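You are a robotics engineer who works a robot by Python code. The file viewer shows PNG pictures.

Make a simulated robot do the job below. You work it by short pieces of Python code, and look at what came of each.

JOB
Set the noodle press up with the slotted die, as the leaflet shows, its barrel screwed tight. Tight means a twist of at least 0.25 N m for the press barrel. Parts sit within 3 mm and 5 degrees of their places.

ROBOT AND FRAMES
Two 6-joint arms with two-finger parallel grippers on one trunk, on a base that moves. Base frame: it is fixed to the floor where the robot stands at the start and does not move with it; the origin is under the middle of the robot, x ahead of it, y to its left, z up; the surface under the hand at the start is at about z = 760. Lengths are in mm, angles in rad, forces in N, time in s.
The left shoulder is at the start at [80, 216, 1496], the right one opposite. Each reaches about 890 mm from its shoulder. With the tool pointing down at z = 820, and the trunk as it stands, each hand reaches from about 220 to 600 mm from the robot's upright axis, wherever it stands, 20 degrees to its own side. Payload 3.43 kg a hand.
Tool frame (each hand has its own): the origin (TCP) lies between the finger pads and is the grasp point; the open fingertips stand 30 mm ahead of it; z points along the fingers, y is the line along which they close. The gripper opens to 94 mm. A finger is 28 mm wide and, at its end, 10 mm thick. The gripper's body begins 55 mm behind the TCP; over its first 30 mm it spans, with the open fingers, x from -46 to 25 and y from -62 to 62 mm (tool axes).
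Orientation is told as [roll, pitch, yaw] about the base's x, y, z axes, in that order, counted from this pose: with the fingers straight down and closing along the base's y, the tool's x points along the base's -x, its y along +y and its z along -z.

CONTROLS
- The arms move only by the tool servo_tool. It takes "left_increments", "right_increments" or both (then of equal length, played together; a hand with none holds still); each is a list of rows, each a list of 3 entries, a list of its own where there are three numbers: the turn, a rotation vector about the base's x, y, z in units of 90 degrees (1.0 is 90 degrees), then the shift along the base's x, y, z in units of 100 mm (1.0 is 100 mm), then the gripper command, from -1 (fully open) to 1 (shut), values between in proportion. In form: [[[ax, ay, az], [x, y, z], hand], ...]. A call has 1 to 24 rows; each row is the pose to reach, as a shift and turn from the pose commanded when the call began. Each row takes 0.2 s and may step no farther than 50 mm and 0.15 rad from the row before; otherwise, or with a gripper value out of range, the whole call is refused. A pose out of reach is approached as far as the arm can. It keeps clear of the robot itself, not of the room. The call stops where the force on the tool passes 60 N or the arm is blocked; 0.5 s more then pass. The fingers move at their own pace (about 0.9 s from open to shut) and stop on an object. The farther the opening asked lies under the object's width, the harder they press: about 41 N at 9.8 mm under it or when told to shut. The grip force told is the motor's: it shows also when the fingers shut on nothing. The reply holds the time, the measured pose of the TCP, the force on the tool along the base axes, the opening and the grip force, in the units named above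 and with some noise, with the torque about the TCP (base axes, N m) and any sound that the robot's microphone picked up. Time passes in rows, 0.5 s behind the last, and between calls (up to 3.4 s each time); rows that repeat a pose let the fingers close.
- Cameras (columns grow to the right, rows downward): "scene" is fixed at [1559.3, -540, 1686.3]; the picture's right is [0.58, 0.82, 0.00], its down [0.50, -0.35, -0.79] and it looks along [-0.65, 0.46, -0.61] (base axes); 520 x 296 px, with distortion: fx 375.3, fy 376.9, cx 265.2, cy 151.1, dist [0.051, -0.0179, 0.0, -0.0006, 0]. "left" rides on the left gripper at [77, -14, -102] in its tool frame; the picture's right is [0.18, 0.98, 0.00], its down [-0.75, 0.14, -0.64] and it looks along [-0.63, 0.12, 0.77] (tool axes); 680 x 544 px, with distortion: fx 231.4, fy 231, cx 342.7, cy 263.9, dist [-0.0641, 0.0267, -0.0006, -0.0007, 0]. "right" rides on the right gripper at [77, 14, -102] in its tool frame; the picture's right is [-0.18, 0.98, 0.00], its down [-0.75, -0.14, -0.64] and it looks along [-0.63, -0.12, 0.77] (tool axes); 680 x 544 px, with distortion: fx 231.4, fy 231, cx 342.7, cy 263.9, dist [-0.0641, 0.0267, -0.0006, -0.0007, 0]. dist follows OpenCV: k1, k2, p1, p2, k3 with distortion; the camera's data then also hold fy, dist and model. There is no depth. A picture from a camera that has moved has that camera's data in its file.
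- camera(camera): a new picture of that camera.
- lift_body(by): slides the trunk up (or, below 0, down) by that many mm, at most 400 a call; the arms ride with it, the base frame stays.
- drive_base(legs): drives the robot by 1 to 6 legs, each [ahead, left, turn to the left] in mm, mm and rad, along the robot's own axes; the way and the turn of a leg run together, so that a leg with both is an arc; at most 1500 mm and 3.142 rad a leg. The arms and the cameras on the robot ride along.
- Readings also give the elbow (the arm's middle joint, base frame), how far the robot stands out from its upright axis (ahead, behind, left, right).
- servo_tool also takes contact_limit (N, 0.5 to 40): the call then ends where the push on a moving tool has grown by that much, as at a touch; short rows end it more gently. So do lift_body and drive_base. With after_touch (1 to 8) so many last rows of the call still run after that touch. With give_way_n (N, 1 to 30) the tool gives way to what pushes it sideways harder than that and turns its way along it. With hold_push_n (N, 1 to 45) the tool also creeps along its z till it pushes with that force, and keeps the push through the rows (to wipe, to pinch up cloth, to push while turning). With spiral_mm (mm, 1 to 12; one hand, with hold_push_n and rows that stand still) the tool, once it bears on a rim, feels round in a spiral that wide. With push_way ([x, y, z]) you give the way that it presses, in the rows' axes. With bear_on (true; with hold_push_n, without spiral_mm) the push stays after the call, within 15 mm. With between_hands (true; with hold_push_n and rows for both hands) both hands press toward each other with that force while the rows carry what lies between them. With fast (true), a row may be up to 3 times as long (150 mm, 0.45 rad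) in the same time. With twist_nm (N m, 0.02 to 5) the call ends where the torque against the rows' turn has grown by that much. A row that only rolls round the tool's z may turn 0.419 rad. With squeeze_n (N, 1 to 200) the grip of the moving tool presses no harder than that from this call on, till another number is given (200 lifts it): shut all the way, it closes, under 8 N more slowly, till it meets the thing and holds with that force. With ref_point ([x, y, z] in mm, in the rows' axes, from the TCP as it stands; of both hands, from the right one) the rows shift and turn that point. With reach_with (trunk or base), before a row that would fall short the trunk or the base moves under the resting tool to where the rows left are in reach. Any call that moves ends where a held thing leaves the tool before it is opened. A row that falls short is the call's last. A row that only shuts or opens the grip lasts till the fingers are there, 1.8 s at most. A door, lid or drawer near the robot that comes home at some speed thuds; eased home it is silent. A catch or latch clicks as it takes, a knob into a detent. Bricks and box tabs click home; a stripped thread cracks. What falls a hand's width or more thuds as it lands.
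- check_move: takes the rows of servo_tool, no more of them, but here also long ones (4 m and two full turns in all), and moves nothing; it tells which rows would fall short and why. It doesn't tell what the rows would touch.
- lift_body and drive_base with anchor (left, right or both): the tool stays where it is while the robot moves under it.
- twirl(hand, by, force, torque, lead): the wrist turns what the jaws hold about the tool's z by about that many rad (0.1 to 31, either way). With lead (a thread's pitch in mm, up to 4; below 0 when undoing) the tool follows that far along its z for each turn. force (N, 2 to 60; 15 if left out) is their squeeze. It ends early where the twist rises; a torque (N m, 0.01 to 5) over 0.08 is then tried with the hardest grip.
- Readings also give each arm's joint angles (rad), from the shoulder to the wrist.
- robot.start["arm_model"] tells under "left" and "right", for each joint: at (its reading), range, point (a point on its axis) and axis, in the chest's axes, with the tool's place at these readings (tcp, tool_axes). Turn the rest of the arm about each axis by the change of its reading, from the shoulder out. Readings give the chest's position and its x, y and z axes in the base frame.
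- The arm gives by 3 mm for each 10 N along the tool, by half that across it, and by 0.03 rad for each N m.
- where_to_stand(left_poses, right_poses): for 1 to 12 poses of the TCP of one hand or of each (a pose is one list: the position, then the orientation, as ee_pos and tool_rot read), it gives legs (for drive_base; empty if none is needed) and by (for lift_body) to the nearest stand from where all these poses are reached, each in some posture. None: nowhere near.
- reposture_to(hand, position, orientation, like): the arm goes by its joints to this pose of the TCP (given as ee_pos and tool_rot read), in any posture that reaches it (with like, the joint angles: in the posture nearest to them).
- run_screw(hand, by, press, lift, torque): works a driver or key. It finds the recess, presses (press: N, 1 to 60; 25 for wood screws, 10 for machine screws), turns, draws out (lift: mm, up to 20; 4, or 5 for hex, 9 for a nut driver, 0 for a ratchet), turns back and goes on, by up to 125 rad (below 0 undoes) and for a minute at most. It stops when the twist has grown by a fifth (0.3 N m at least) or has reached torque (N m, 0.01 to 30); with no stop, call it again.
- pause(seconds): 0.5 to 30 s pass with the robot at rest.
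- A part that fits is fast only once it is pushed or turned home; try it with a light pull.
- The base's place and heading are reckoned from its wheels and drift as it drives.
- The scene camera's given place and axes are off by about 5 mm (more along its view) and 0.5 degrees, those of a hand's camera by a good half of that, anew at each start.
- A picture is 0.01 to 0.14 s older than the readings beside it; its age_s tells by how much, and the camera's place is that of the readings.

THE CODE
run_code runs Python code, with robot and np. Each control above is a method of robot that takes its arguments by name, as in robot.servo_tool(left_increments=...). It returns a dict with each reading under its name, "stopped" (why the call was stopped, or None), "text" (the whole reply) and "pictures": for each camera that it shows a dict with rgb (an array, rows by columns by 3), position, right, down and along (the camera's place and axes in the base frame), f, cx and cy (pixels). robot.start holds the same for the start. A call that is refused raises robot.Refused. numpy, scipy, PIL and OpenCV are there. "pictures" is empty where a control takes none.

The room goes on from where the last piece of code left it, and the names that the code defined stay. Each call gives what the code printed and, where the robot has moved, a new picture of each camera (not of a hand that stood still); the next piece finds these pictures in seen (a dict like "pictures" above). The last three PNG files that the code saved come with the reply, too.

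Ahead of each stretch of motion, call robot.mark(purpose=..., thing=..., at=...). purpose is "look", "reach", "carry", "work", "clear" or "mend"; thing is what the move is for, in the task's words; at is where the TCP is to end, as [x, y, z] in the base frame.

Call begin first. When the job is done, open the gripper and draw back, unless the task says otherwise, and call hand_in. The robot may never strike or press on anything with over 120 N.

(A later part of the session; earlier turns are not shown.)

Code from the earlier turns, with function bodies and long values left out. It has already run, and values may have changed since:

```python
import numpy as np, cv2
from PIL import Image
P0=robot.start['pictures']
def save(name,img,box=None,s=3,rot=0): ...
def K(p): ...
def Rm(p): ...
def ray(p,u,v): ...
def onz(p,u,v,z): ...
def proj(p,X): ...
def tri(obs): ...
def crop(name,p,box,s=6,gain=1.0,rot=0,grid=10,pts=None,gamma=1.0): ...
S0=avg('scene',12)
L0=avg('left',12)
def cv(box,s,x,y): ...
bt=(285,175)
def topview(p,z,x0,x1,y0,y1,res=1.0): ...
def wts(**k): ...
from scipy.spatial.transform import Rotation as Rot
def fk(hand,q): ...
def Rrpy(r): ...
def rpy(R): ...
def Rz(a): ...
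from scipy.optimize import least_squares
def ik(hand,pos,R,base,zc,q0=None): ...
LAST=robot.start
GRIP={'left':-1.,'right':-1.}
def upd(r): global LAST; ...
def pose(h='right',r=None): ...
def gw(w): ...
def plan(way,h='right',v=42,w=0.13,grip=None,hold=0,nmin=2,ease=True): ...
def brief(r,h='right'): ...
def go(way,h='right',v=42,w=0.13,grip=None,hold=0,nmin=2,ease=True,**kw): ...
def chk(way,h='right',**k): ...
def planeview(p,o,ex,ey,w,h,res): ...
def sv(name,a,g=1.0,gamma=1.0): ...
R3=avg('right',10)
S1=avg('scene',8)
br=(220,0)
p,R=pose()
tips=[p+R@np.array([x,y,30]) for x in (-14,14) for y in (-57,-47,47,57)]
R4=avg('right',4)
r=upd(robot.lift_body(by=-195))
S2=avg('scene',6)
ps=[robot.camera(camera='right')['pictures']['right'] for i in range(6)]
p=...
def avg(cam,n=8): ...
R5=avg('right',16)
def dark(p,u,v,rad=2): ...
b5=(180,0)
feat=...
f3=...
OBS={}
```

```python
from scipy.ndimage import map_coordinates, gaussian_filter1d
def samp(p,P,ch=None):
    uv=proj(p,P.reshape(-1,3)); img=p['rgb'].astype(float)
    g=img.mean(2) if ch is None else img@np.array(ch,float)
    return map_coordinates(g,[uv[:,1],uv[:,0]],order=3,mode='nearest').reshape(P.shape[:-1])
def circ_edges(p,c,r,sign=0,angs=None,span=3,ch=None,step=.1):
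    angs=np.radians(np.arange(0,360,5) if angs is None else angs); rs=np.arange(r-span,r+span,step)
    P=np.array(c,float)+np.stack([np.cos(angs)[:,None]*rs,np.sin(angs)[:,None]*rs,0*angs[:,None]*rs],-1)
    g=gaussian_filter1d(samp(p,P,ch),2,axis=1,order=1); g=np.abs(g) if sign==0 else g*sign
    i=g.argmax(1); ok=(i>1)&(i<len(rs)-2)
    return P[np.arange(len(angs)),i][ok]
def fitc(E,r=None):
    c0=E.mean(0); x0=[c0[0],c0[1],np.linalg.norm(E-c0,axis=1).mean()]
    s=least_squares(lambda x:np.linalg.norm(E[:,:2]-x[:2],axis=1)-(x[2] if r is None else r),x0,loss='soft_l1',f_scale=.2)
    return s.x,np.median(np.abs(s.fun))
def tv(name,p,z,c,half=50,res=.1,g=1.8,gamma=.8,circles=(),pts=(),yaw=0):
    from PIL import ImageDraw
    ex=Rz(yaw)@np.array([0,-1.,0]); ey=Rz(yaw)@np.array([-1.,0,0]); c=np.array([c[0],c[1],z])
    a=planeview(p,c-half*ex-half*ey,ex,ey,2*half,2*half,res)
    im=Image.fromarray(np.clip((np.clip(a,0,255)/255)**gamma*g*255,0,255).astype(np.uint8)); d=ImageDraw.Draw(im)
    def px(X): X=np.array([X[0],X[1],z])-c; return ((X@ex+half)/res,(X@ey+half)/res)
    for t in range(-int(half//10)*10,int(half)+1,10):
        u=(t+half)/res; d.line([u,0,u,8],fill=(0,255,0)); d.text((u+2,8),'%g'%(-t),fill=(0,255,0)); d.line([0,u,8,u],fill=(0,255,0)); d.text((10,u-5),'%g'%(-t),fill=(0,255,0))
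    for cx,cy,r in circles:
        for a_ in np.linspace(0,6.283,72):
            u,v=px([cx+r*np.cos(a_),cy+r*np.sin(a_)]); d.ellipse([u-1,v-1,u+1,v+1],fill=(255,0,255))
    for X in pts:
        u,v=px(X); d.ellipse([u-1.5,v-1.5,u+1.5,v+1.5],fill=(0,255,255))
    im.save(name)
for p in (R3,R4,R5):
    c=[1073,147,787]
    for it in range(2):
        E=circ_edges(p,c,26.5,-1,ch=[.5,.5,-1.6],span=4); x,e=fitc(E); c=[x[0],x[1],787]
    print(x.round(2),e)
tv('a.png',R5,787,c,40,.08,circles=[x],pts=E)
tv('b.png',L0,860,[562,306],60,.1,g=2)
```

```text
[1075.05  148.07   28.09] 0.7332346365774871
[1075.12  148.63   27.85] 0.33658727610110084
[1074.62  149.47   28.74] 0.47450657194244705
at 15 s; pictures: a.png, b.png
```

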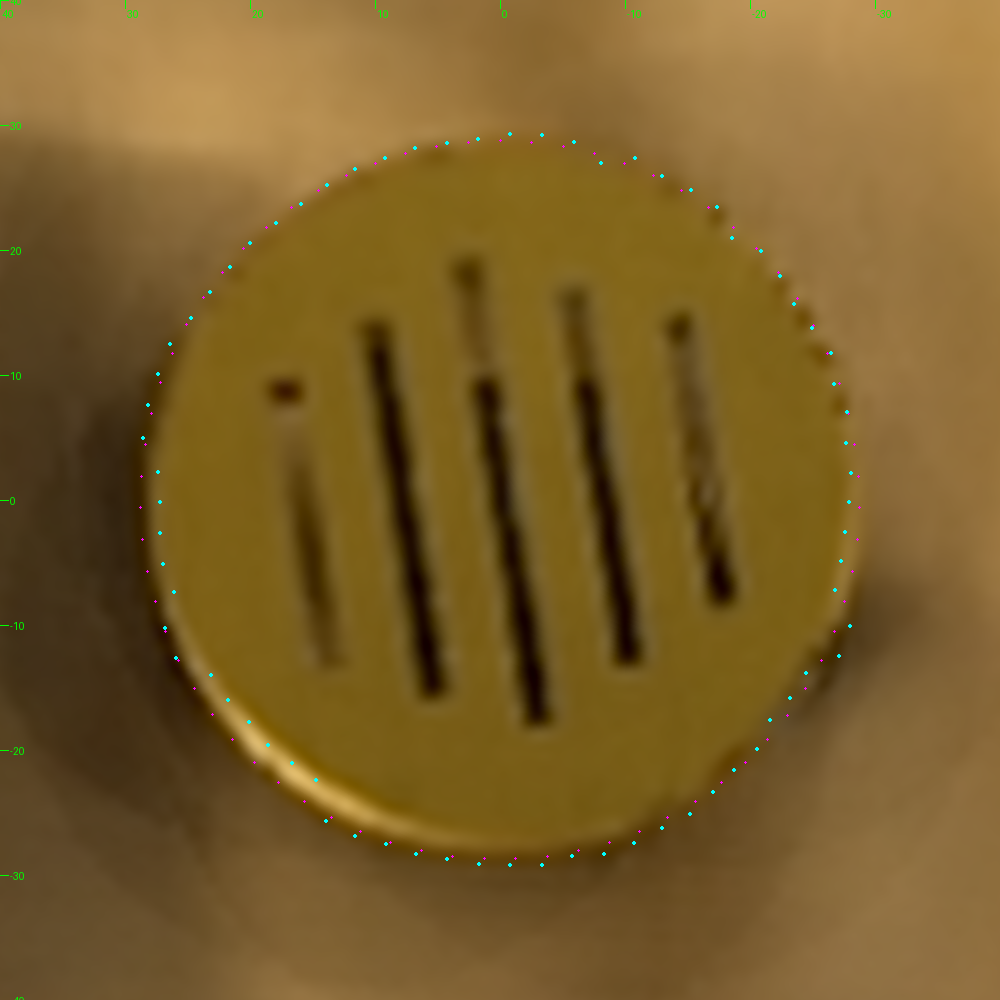

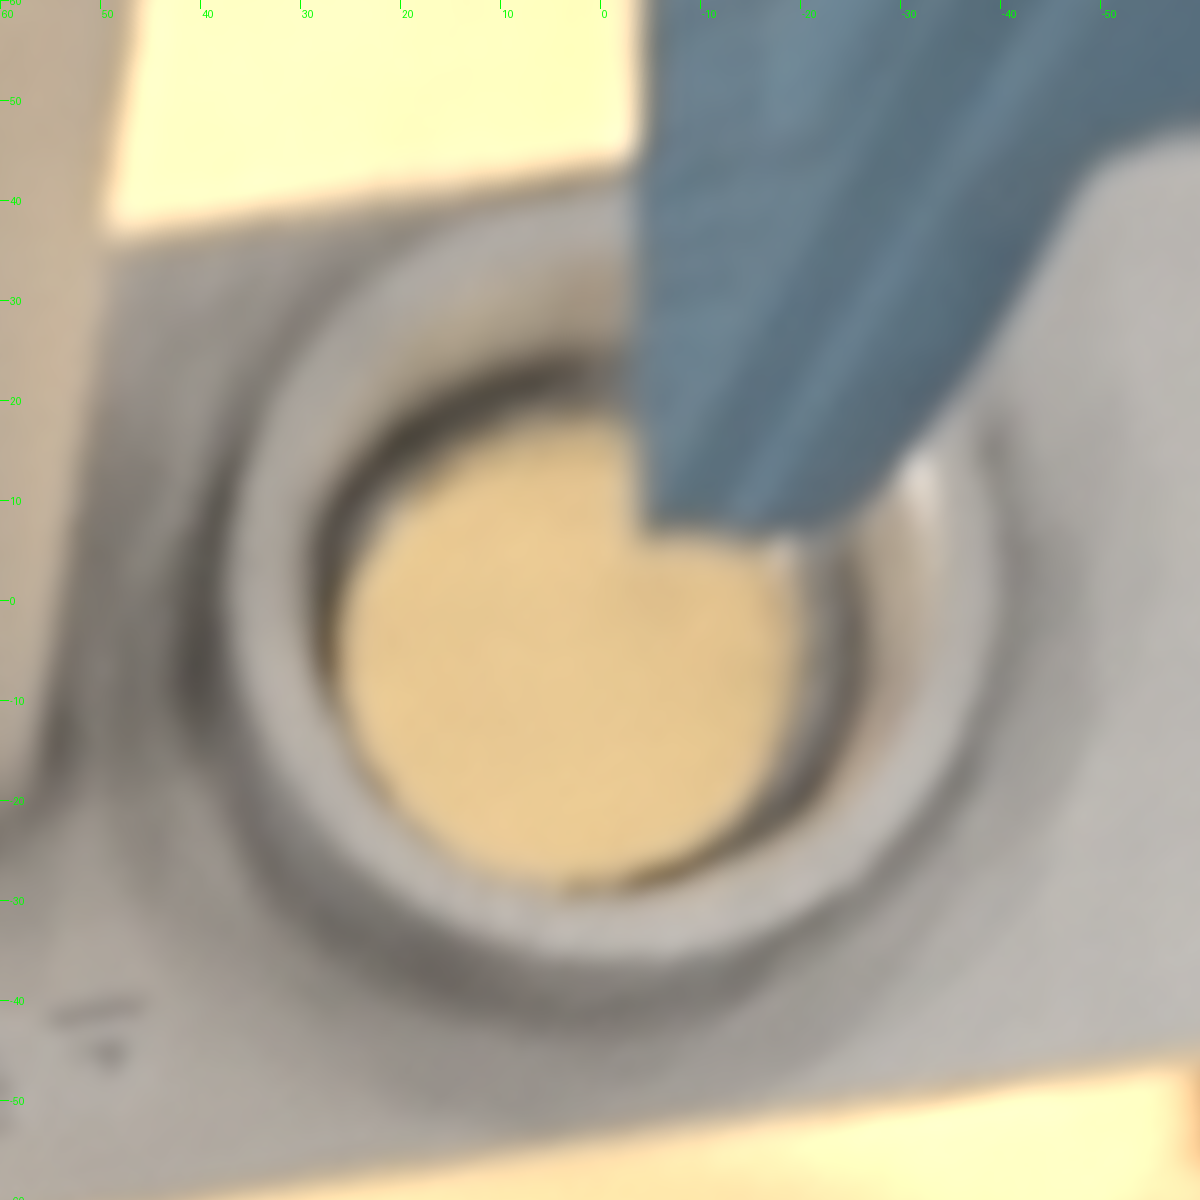

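```python
robot.mark(purpose='reach',thing='slotted die',at=[1075,149,813])
r=upd(robot.lift_body(by=-75)); brief(r)
R6=avg('right',10); S3=avg('scene',6)
crop('a.png',R6,(250,150,450,330),6,2.2,gamma=.8)
crop('b.png',S3,(325,195,385,250),16,1.5)
crop('c.png',R6,(0,0,680,340),2.3,2.0,gamma=.8,grid=20)
```

```text
t 16.4 stop None pos [1075.7, 148.5, 814.9] rot [0.002, 0.0, 0.145] F [0.5, 0.1, -0.2] T [0.01, 0.01, -0.02] w 75.9 0.0 q [0.981, 0.929, 0.0, 0.703, 0.002, -1.632, 0.326] el [790.5, 2.4, 1040.1] chest [289.4, -194.1, 1224.1]
at 16 s; pictures: scene, right, left, a.png, b.png, c.png
```

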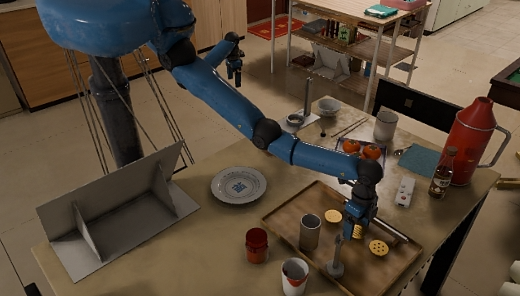

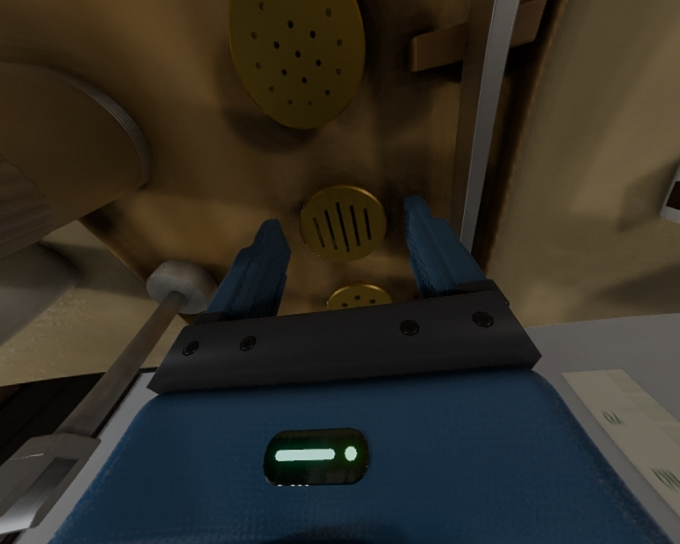

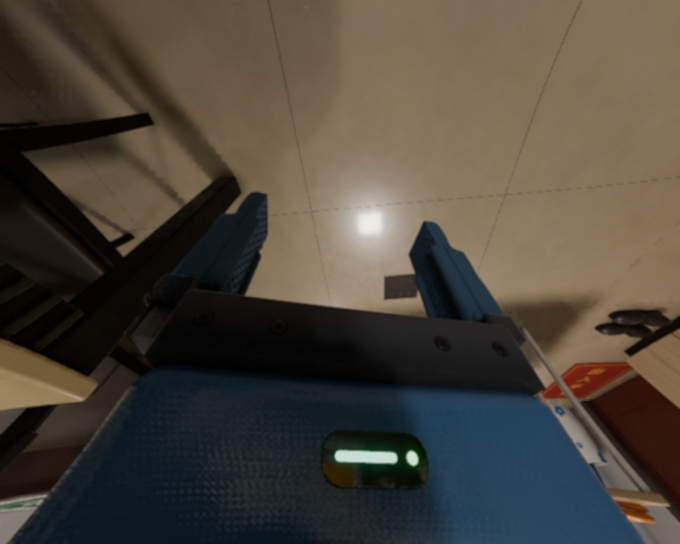

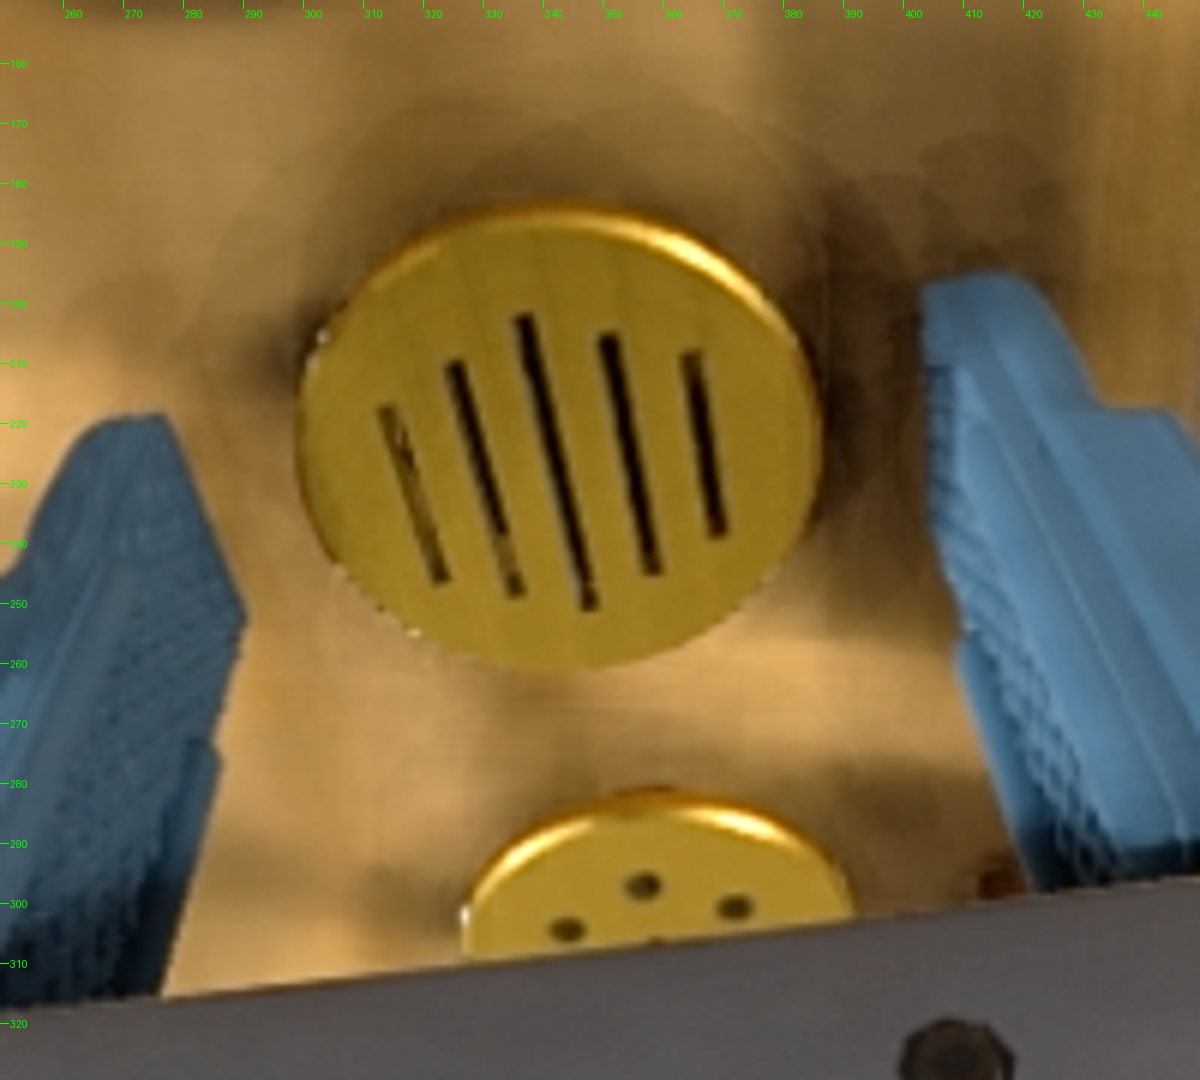

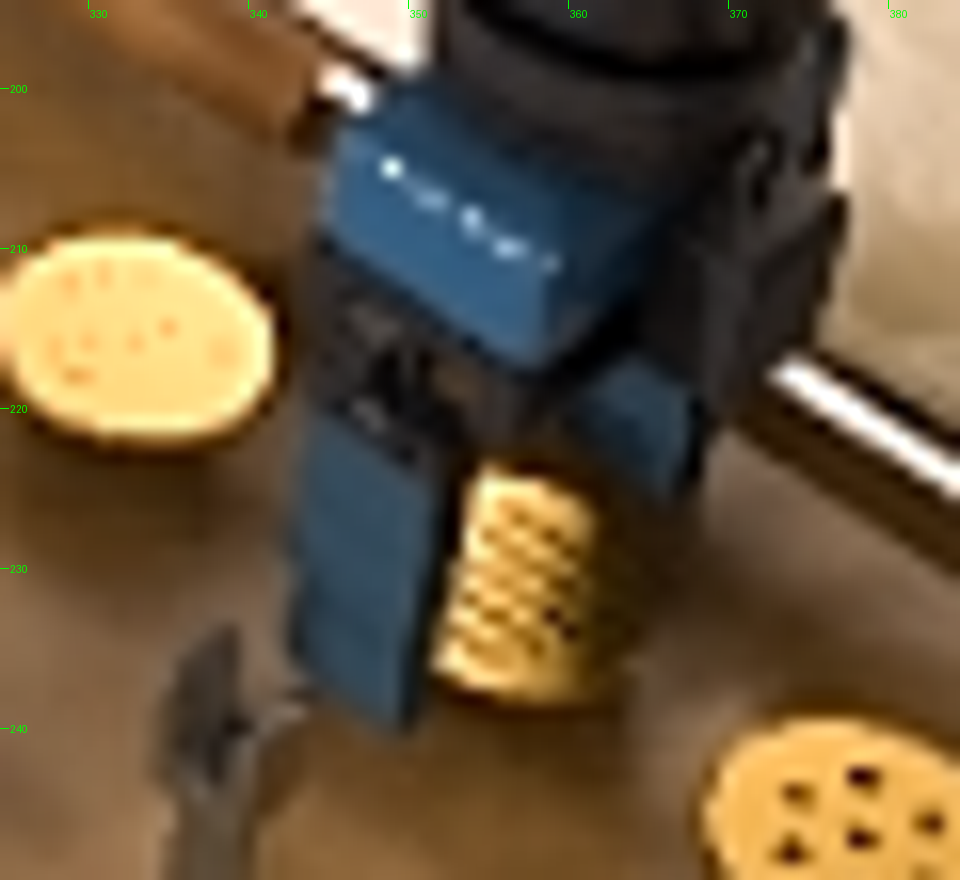

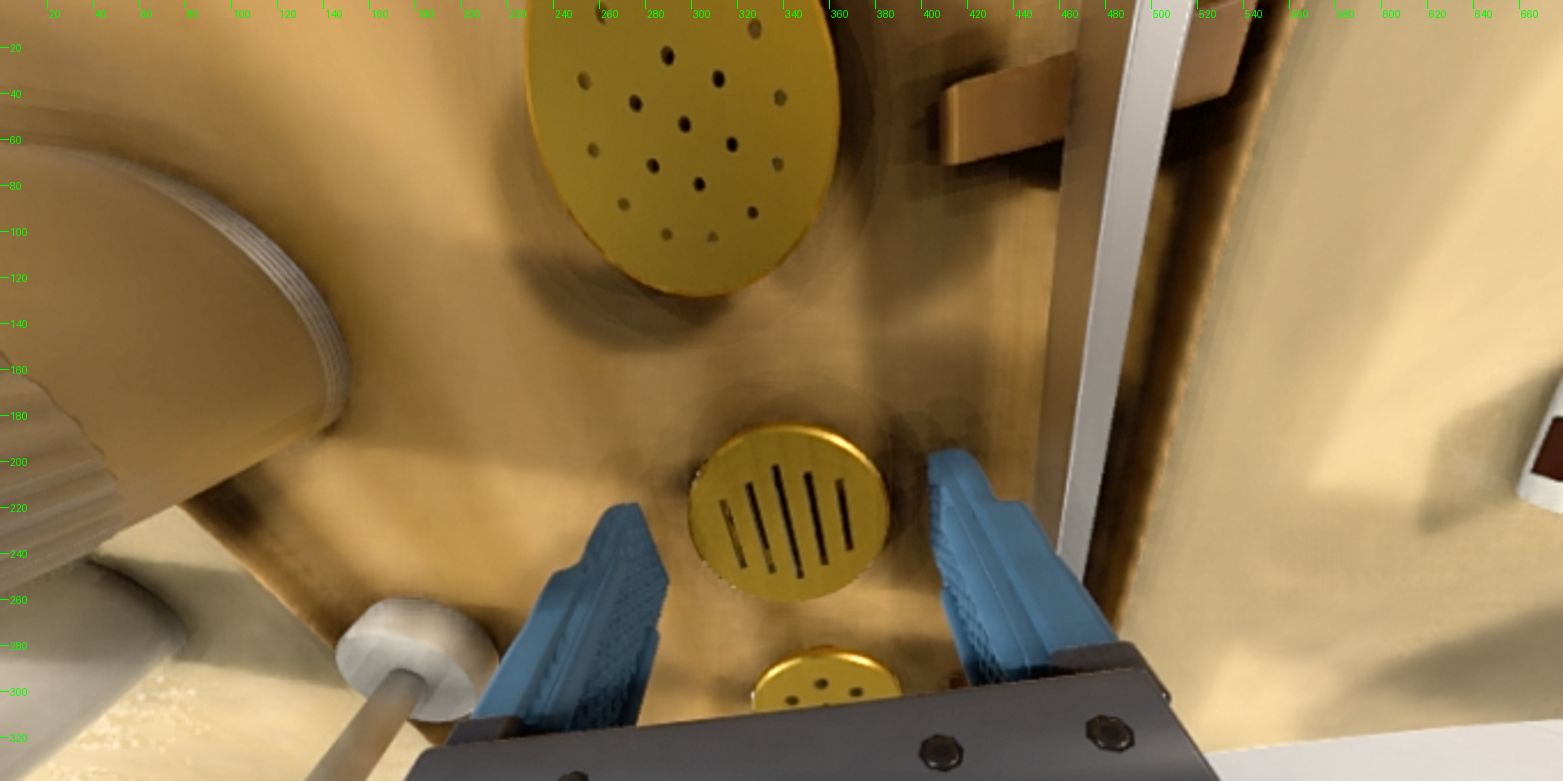

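```python
CP=np.array([77,14,-102.])
def toolof(p,hand='right'):
    Rc=np.array([[-.18,.98,0],[-.75,-.14,-.64],[-.63,-.12,.77]])
    return None
# exact nominal mount from the start data
p0,R0t=pose('right',robot.start)
RC=Rm(P0['right'])@R0t   # rows: cam axes in tool frame (approx, noisy)
print(RC.round(4), R0t.T@(P0['right']['position']-p0))
p6,R6t=pose(); print((Rm(R6)@R6t).round(4), R6t.T@(R6['position']-p6))
b6=(250,150)
sl={'s3a':((523,315),(722,740)),'s3b':((590,608),(757,918)),'s2a':((454,362),(684,768)),'s2b':((517,595),(718,910)),'s4a':((608,335),(766,750)),'s4b':((655,573),(792,896)),'s5a':((691,352),(808,760)),'s5b':((719,537),(827,872)),'s1a':((386,407),(648,793)),'s1b':((442,581),(676,902))}
for k,(a,b) in sl.items():
    OBS[k]=[(R6,*cv(b6,6,*a)),(R5,*cv(b5,4.5,*b))]; print(k,*tri(OBS[k]))
for k in ['fine c','f1','f4','h1','h2','h6']:
    X,_=tri(OBS[k][:3]); c=dark(R6,*proj(R6,X)[0],4); c=dark(R6,*c,4); OBS[k]=OBS[k][:3]+[(R6,*c)]; print(k,*tri(OBS[k]))
crop('a.png',R6,(255,185,305,270),12,2.6,gamma=.8,grid=5)
crop('b.png',R6,(385,180,435,265),12,2.2,gamma=.8,grid=5)
crop('c.png',R3,(240,185,440,270),8,2.2,gamma=.8,grid=5)
```

```text
[[-0.1848  0.9828 -0.0012]
 [-0.7553 -0.1428 -0.6397]
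 [-0.6288 -0.1173  0.7687]] [  78.88162103   16.27690473 -102.0952606 ]
[[-1.831e-01  9.831e-01 -1.000e-04]
 [-7.532e-01 -1.404e-01 -6.426e-01]
 [-6.318e-01 -1.176e-01  7.662e-01]] [  77.62628355   13.96378998 -101.47227538]
s3a [1056.37325644  145.88778773  788.12380187] [array([1.1, 0.1]), array([-0.7, -0.1])]
s3b [1093.57272751  151.53633301  786.97138579] [array([ 0.8, -0. ]), array([-0.6,  0. ])]
s2a [1061.37142909  138.47149938  787.79934463] [array([0.8, 0.1]), array([-0.6, -0.1])]
s2b [1091.2333638   143.30079816  787.24017635] [array([1. , 0.1]), array([-0.7, -0.1])]
s4a [1058.45040413  154.17904747  788.76832418] [array([ 1., -0.]), array([-0.7,  0. ])]
s4b [1089.15873353  159.03175999  786.5354288 ] [array([ 0.8, -0.1]), array([-0.6,  0. ])]
s5a [1060.88092688  162.33885803  788.11499693] [array([ 0.7, -0.1]), array([-0.5,  0.1])]
s5b [1083.84808569  166.14275431  787.42275755] [array([ 0.9, -0.1]), array([-0.6,  0.1])]
s1a [1065.1614041   131.30547357  789.77946319] [array([0.8, 0.2]), array([-0.6, -0.2])]
s1b [1089.18980746  134.71286637  786.89334953] [array([0.9, 0.1]), array([-0.6, -0.1])]
fine c [988.09185055 133.31857466 787.16012481] [array([-0.7, -0.4]), array([-0.2,  0.3]), array([-0. ,  0.4]), array([ 1.8, -1.9])]
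f1 [979.17845888 131.80562366 786.20302344] [array([-0.6, -0.2]), array([-0.2,  0.2]), array([-0.1,  0.4]), array([ 2. , -2.2])]
f4 [996.84931088 134.73272859 787.05246632] [array([-0.5, -0.5]), array([-0.1,  0.3]), array([-0.2,  0.4]), array([ 1.7, -1.9])]
h1 [1140.97295533  157.94504532  788.14381911] [array([-0.3, -0.1]), array([-0.1, -0.2]), array([-0.1,  0.2]), array([0.7, 0.2])]
h2 [1144.19362271  170.62662482  791.9658991 ] [array([-0.2,  0.5]), array([-0.1, -0. ]), array([-0.1, -0.1]), array([ 0.7, -0.4])]
h6 [1145.37597767  147.49628493  796.62755939] [array([-0.1,  1.4]), array([ 0.3, -0.1]), array([-0.1, -0.3]), array([-0.4, -1. ])]
at 16 s; pictures: a.png, b.png, c.png
```

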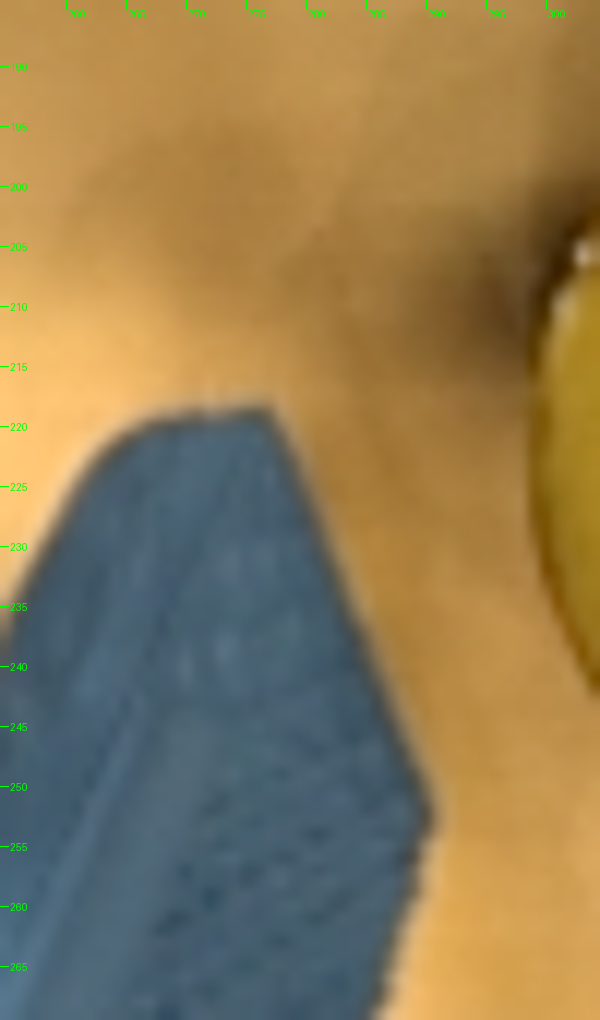

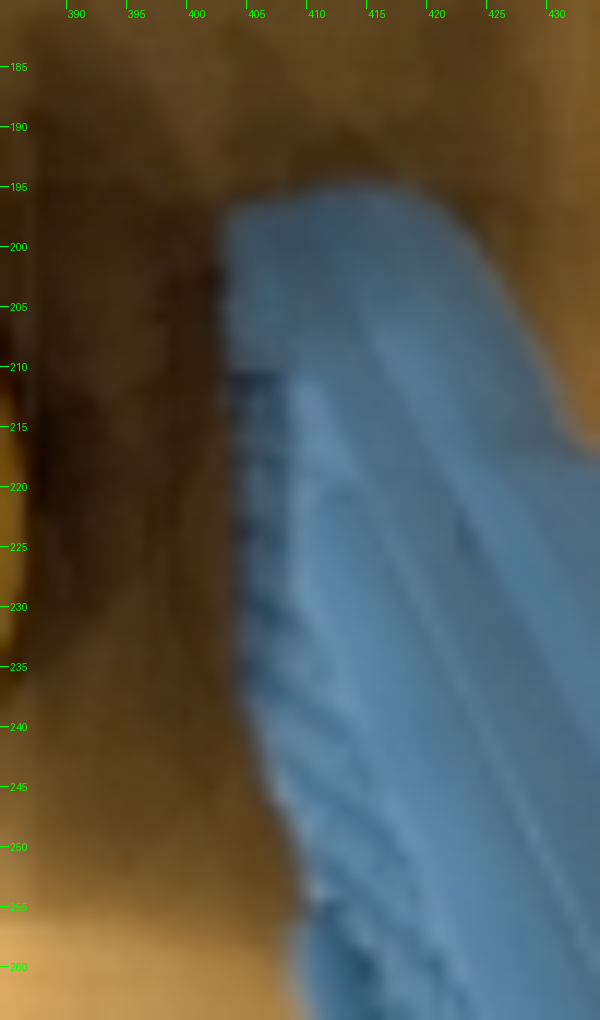

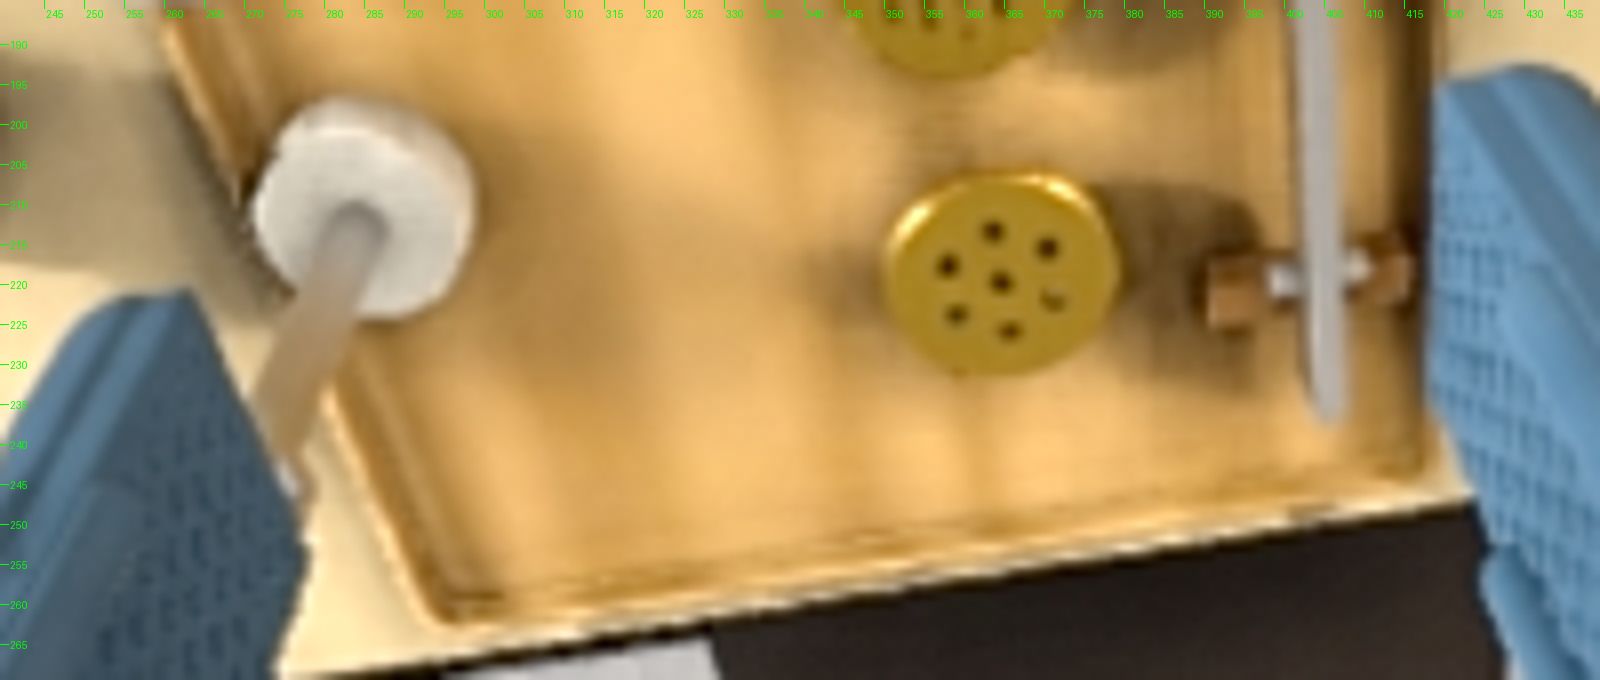

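```python
RCN=np.array([[-.1837,.983,0],[-.7545,-.141,-.641],[-.630,-.1177,.7676]]); U,_,V=np.linalg.svd(RCN); RCN=U@V
CPN=np.array([77.2,14.1,-102.])
def tool_from_cam(p):
    Rt=Rm(p).T@RCN; return np.array(p['position'])-Rt@CPN, Rt
def mk(p,pt,Rt,m):
    Rc=Rot.from_rotvec(m[:3]).as_matrix()@RCN@Rt.T
    q=dict(p); q['position']=pt+Rt@(CPN+m[3:6]); q['right'],q['down'],q['along']=Rc; return q
FING=[(75.9,-1,1,277.3,218.2),(75.9,-1,-1,290.7,252.5),(75.9,1,1,403,196.3),(75.9,1,-1,404,235),(94,-1,1,263,220.7),(94,-1,-1,278.3,254),(94,1,1,418.7,194.3),(94,1,-1,417.7,233.5)]
def BA(OBS,verbose=True,sp=.6,sr=.0015):
    views=[];
    for k in OBS:
        for o in OBS[k]:
            if not any(o[0] is v for v in views): views.append(o[0])
    T=[v['tool'] if 'tool' in v else tool_from_cam(v) for v in views]
    keys=list(OBS); X0=np.array([tri(OBS[k])[0] for k in keys]); nv=len(views)
    idx=[[ (j,o[1],o[2]) for j,k in enumerate(keys) for o in OBS[k] if o[0] is v] for v in views]
    def cams(x): 
        return [mk(v,T[i][0]+x[9+6*i:12+6*i],Rot.from_rotvec(x[12+6*i:15+6*i]).as_matrix()@T[i][1],x[:6]) for i,v in enumerate(views)]
    def f(x):
        X=x[9+6*nv:].reshape(-1,3); res=[x[:3]/.005,x[3:6]/2.5,[(x[7]-14)/1,(x[8]-30)/.4]]
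        c=mk(views[0],np.zeros(3),np.eye(3),x[:6]); F=np.array(FING)
        res.append(((proj(c,np.c_[F[:,2]*x[7],F[:,1]*(F[:,0]/2+x[6]),np.full(len(F),x[8])])-F[:,3:])/.5).ravel())
        for i,c in enumerate(cams(x)):
            I=np.array(idx[i]); res+= [x[9+6*i:12+6*i]/sp,x[12+6*i:15+6*i]/sr,((proj(c,X[I[:,0].astype(int)])-I[:,1:])/.3).ravel()]
        return np.concatenate(res)
    s=least_squares(f,np.r_[np.zeros(6),3,14,30,np.zeros(6*nv),X0.ravel()],loss='soft_l1',f_scale=2,x_scale='jac')
    x=s.x; C=np.linalg.pinv(s.jac.T@s.jac); sd=np.sqrt(np.diag(C))
    if verbose:
        print('mount',x[:3].round(4),x[3:6].round(2),'sd',sd[:3].round(4),sd[3:6].round(2),'fing',x[6:9].round(2),'rms',np.sqrt(np.mean(s.fun**2)).round(2))
        for i in range(nv): print(' view',i,(T[i][0]+x[9+6*i:12+6*i]).round(1),x[9+6*i:12+6*i].round(1),x[12+6*i:15+6*i].round(4))
    return x[:6],dict(zip(keys,x[9+6*nv:].reshape(-1,3))),views,cams(x)
OBS.pop('h3'); OBS['h6']=OBS['h6'][:3]
MNT,PT,VW,CM=BA(OBS)
for k in PT: print(k,PT[k].round(1))
```

```text
mount [0.002  0.0012 0.0017] [-0.78  0.83  1.51] sd [0.0025 0.0027 0.0022] [1.15 0.51 1.89] fing [ 1.7  13.85 29.96] rms 0.34
 view 0 [1075.6  147.7  890.2] [ 0.  -0.5  0.3] [-0.0002 -0.0002  0.0001]
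 view 1 [1009.2  124.2 1086. ] [ 0.  -0.1 -0.2] [-0.0002  0.0002  0.0005]
 view 2 [1074.9  148.1 1084.1] [0.2 0.  0.1] [ 0.     -0.0004  0.0002]
 view 3 [1075.3  148.8  814.3] [-0.2  0.5 -0.2] [ 0.0001  0.0001 -0.001 ]
fine c [989.3 133.6 784.4]
hole c [1156.1  160.6  787.4]
h1 [1143.5  158.5  785. ]
h2 [1146.   171.2  789.8]
h4 [1169.6  162.8  787.9]
h5 [1165.   149.8  787. ]
h6 [1150.9  147.7  787.5]
f1 [980.4 132.1 783.9]
f4 [998.2 134.9 783.4]
s3a [1058.9  146.4  782.6]
s3b [1096.1  152.2  783. ]
s2a [1064.1  138.8  782. ]
s2b [1094.   143.7  782.9]
s4a [1060.6  154.9  784.3]
s4b [1091.4  159.8  782.9]
s5a [1062.7  163.2  784.5]
s5b [1085.8  167.   784.1]
s1a [1068.1  131.4  783.8]
s1b [1092.1  135.   782.1]
at 16 s; pictures: none, as the robot has not moved
```

```python
def rel(steps,h='right',**kw):
    # steps: (dpos mm, drot rad(rotvec), grip)
    rows=[[[float(a)/(np.pi/2) for a in (s[1] if s[1] is not None else (0,0,0))],[float(a)/100 for a in s[0]],float(s[2])] for s in steps]
    r=robot.servo_tool(**{h+'_increments':rows},**kw); GRIP[h]=rows[-1][2]; upd(r); brief(r,h); return r
def look(n=10,cam='right'):
    p=avg(cam,n)
    if cam!='scene':
        a=tool_from_cam(p); b=pose(cam); p['tool']=((a[0]+b[0])/2,Rot.from_matrix([a[1],b[1]]).mean().as_matrix()); p['w']=LAST[cam+'_width']
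    return p
def cal(p): return mk(p,*(p['tool'] if 'tool' in p else tool_from_cam(p)),MNT)
robot.mark(purpose='reach',thing='slotted die',at=[1077,149,808])
d=[2,.5,-6.5]
r=rel([(np.multiply(d,.6),None,gw(72)),(d,None,gw(66)),(d,None,gw(64)),(d,None,1),(d,None,1)],squeeze_n=22)
R7=look()
crop('a.png',R7,(250,150,450,330),6,2.2,gamma=.8)
```

```text
t 18.3 stop None pos [1077.0, 147.9, 809.2] rot [0.001, 0.0, 0.138] F [-1.2, -0.6, 1.4] T [-0.02, 0.02, -0.01] w 56.3 20.1 q [0.981, 0.944, 0.0, 0.651, 0.002, -1.595, 0.333] el [795.9, 3.4, 1042.7] chest [289.4, -194.0, 1224.1]
["right joints allow a turn about the tool's z of: [2.618, -3.316]"]
at 18 s; pictures: scene, right, a.png
```

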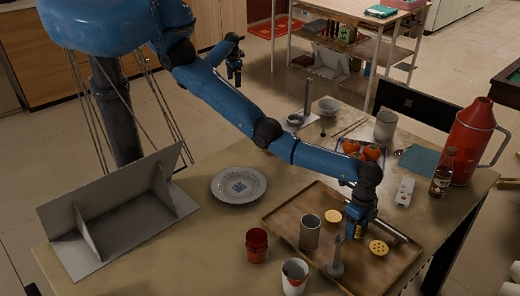

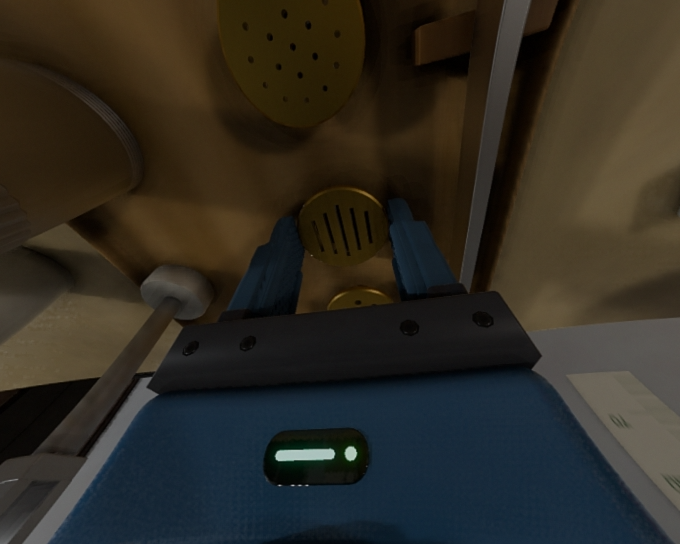

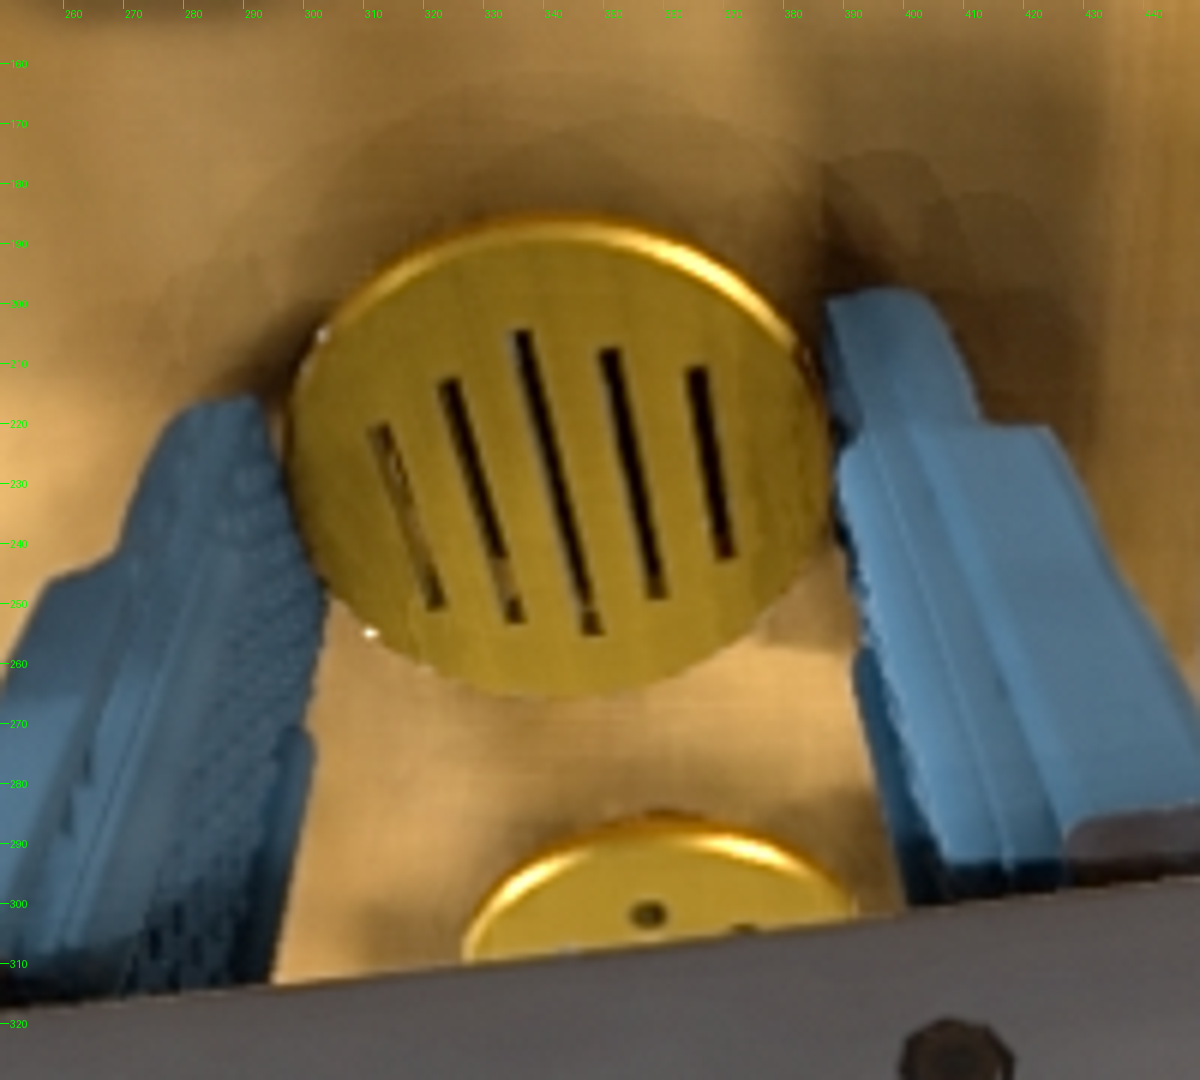

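```python
robot.mark(purpose='carry',thing='slotted die',at=[563,306,890])
r=upd(robot.lift_body(by=246)); brief(r)
assert r['stopped'] is None and r['right_width']>54
way=[([900,235,1025],[0,0,.7]),([690,280,985],[0,0,1.35])]
chk(way)
r=go(way)
R8=look(); S4=avg('scene',6)
crop('a.png',R8,(280,40,680,340),3.5,1.8,gamma=.8,grid=20)
```

```text
t 22.0 stop None pos [1078.0, 148.0, 1052.4] rot [0.001, 0.002, 0.138] F [-1.3, 0.8, -1.4] T [-0.03, -0.01, -0.02] w 56.3 19.9 q [0.983, 0.941, 0.0, 0.665, 0.0, -1.606, 0.332] el [792.7, 2.7, 1284.6] chest [289.0, -192.4, 1468.0]
12 every row is in reach
t 24.9 stop None pos [687.8, 280.1, 988.5] rot [-0.001, -0.003, 1.351] F [0.0, 0.5, -1.1] T [-0.01, -0.02, 0.02] w 56.3 19.5 q [0.276, 0.29, 0.0, 1.59, 0.0, -1.876, -0.175] el [566.7, -11.5, 1131.2] chest [288.5, -192.7, 1468.1]
["right joints allow a turn about the tool's z of: [3.142, -2.793]"]
at 25 s; pictures: scene, right, left, a.png
```

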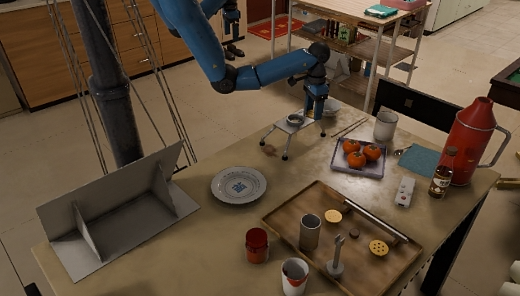

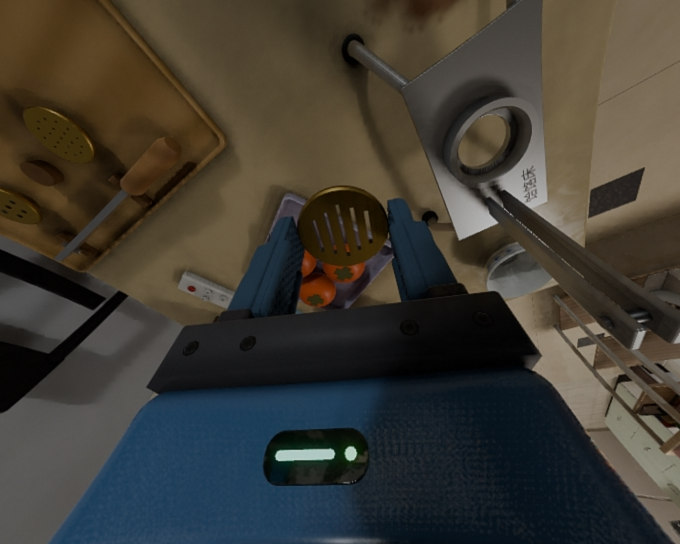

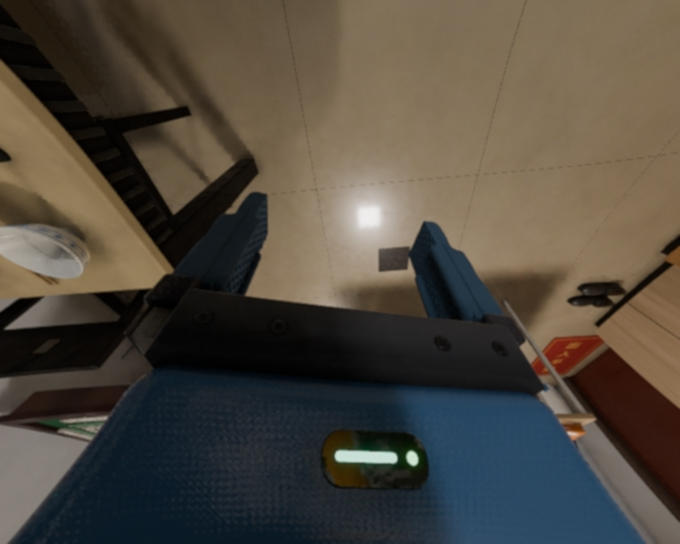

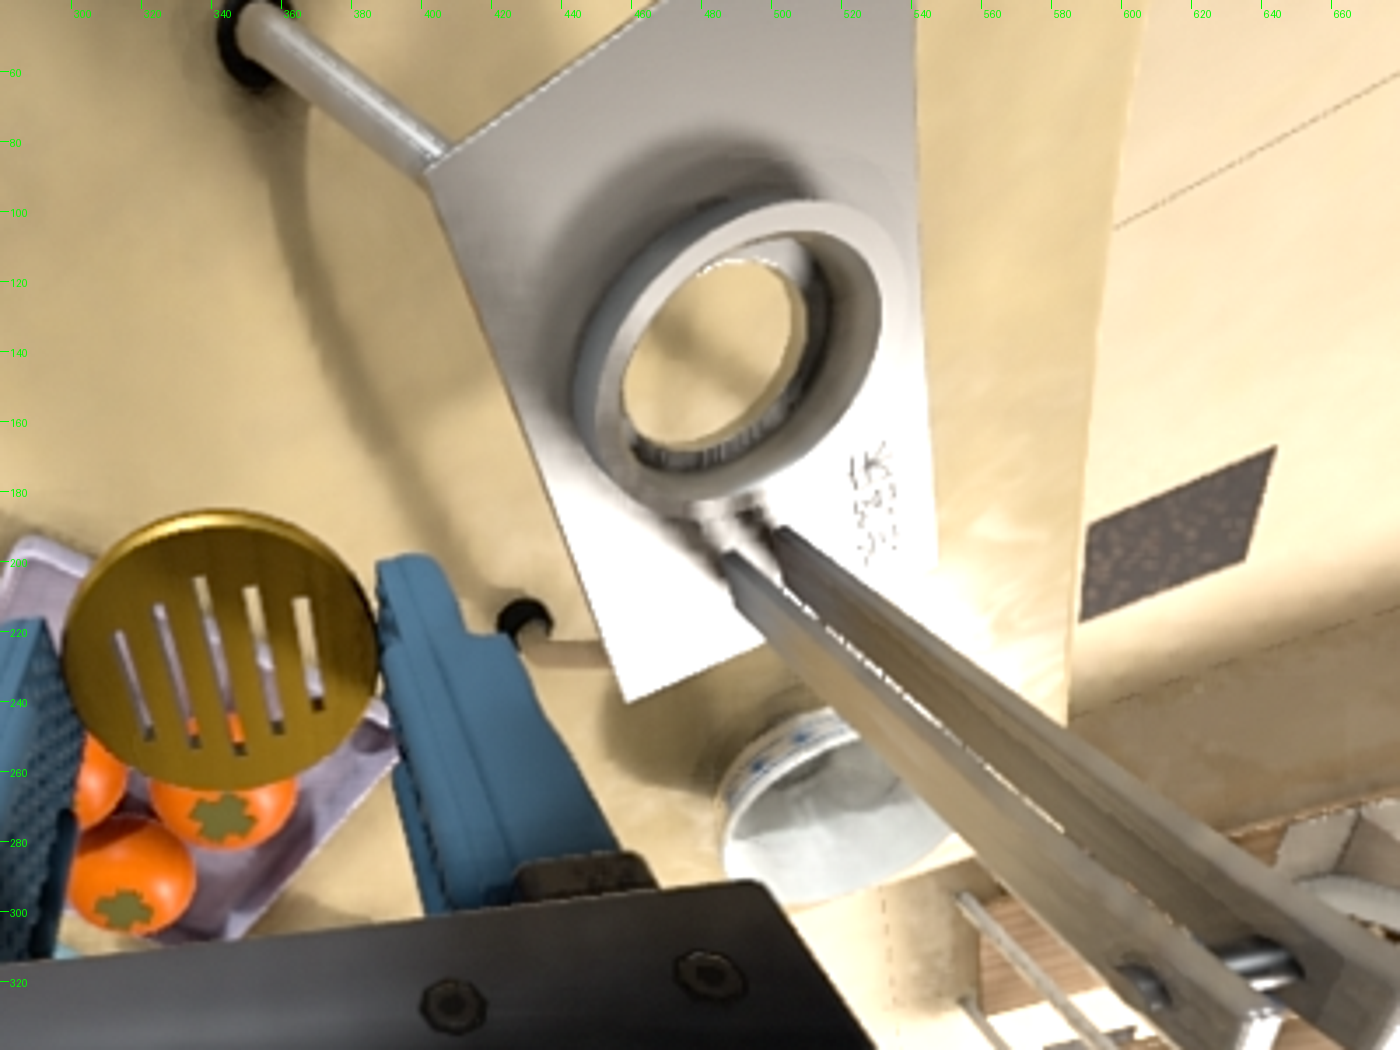

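```python
C8=cal(R8); b8=(280,40)
for z in (852,856,860):
    c=onz(C8,*cv(b8,3.5,750,365),z)
    for it in range(3):
        E=circ_edges(C8,c,31,1,span=3.5,angs=np.r_[np.arange(110,300,5)]); E2=circ_edges(C8,c,31,0,span=2.5); x,e=fitc(np.vstack([E,E2])); c=[x[0],x[1],z]
    print(z,x.round(2),e)
tv('a.png',C8,860,c,60,.1,g=1.5,circles=[x],pts=E)
for z in (840,844):
  cs=[onz(C8,*cv(b8,3.5,*q),z) for q in [(428,175),(625,703)]]; print(z,np.round(cs,1),np.linalg.norm(cs[0]-cs[1]),np.arctan2(*(cs[1]-cs[0])[1::-1]))
  print('post foot',[onz(C8,*cv(b8,3.5,*q),z).round(1) for q in [(722,555),(735,549),(775,531),(788,526),(735,607)]])
for z in (1005,1010,1015):
  print('post top',[onz(C8,*cv(b8,3.5,*q),z).round(1) for q in [(1250,1012),(1280,1012),(1395,985)]])
crop('b.png',R8,(560,260,680,380),9,1.6,gamma=.8)
```

```text
852 [543.18 313.47  32.52] 0.3093473141381402
856 [545.68 311.92  32.49] 0.25414886931774916
860 [547.8  310.18  32.15] 0.23231722917245
840 [[612.2 238.1 840. ]
 [583.2 423.6 840. ]] 187.68912644423335 1.7262937274762242
post foot [array([547.1, 374.6, 840. ]), array([542.9, 374.1, 840. ]), array([530.5, 372.5, 840. ]), array([526.5, 372.3, 840. ]), array([543.3, 396.8, 840. ])]
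844 [[612.9 237.7 844. ]
 [584.3 420.1 844. ]] 184.66576436353265 1.7262937274762236
post foot [array([548.8, 372. , 844. ]), array([544.8, 371.4, 844. ]), array([532.5, 369.8, 844. ]), array([528.6, 369.6, 844. ]), array([545.1, 393.8, 844. ])]
post top [array([ 531. ,  397.5, 1005. ]), array([ 526.7,  399.1, 1005. ]), array([ 514.7,  394.3, 1005. ])]
post top [array([ 538.5,  386.2, 1010. ]), array([ 534.4,  387.7, 1010. ]), array([ 523.1,  383.2, 1010. ])]
post top [array([ 546. ,  374.9, 1015. ]), array([ 542.1,  376.3, 1015. ]), array([ 531.6,  372.1, 1015. ])]
at 25 s; pictures: a.png, b.png
```

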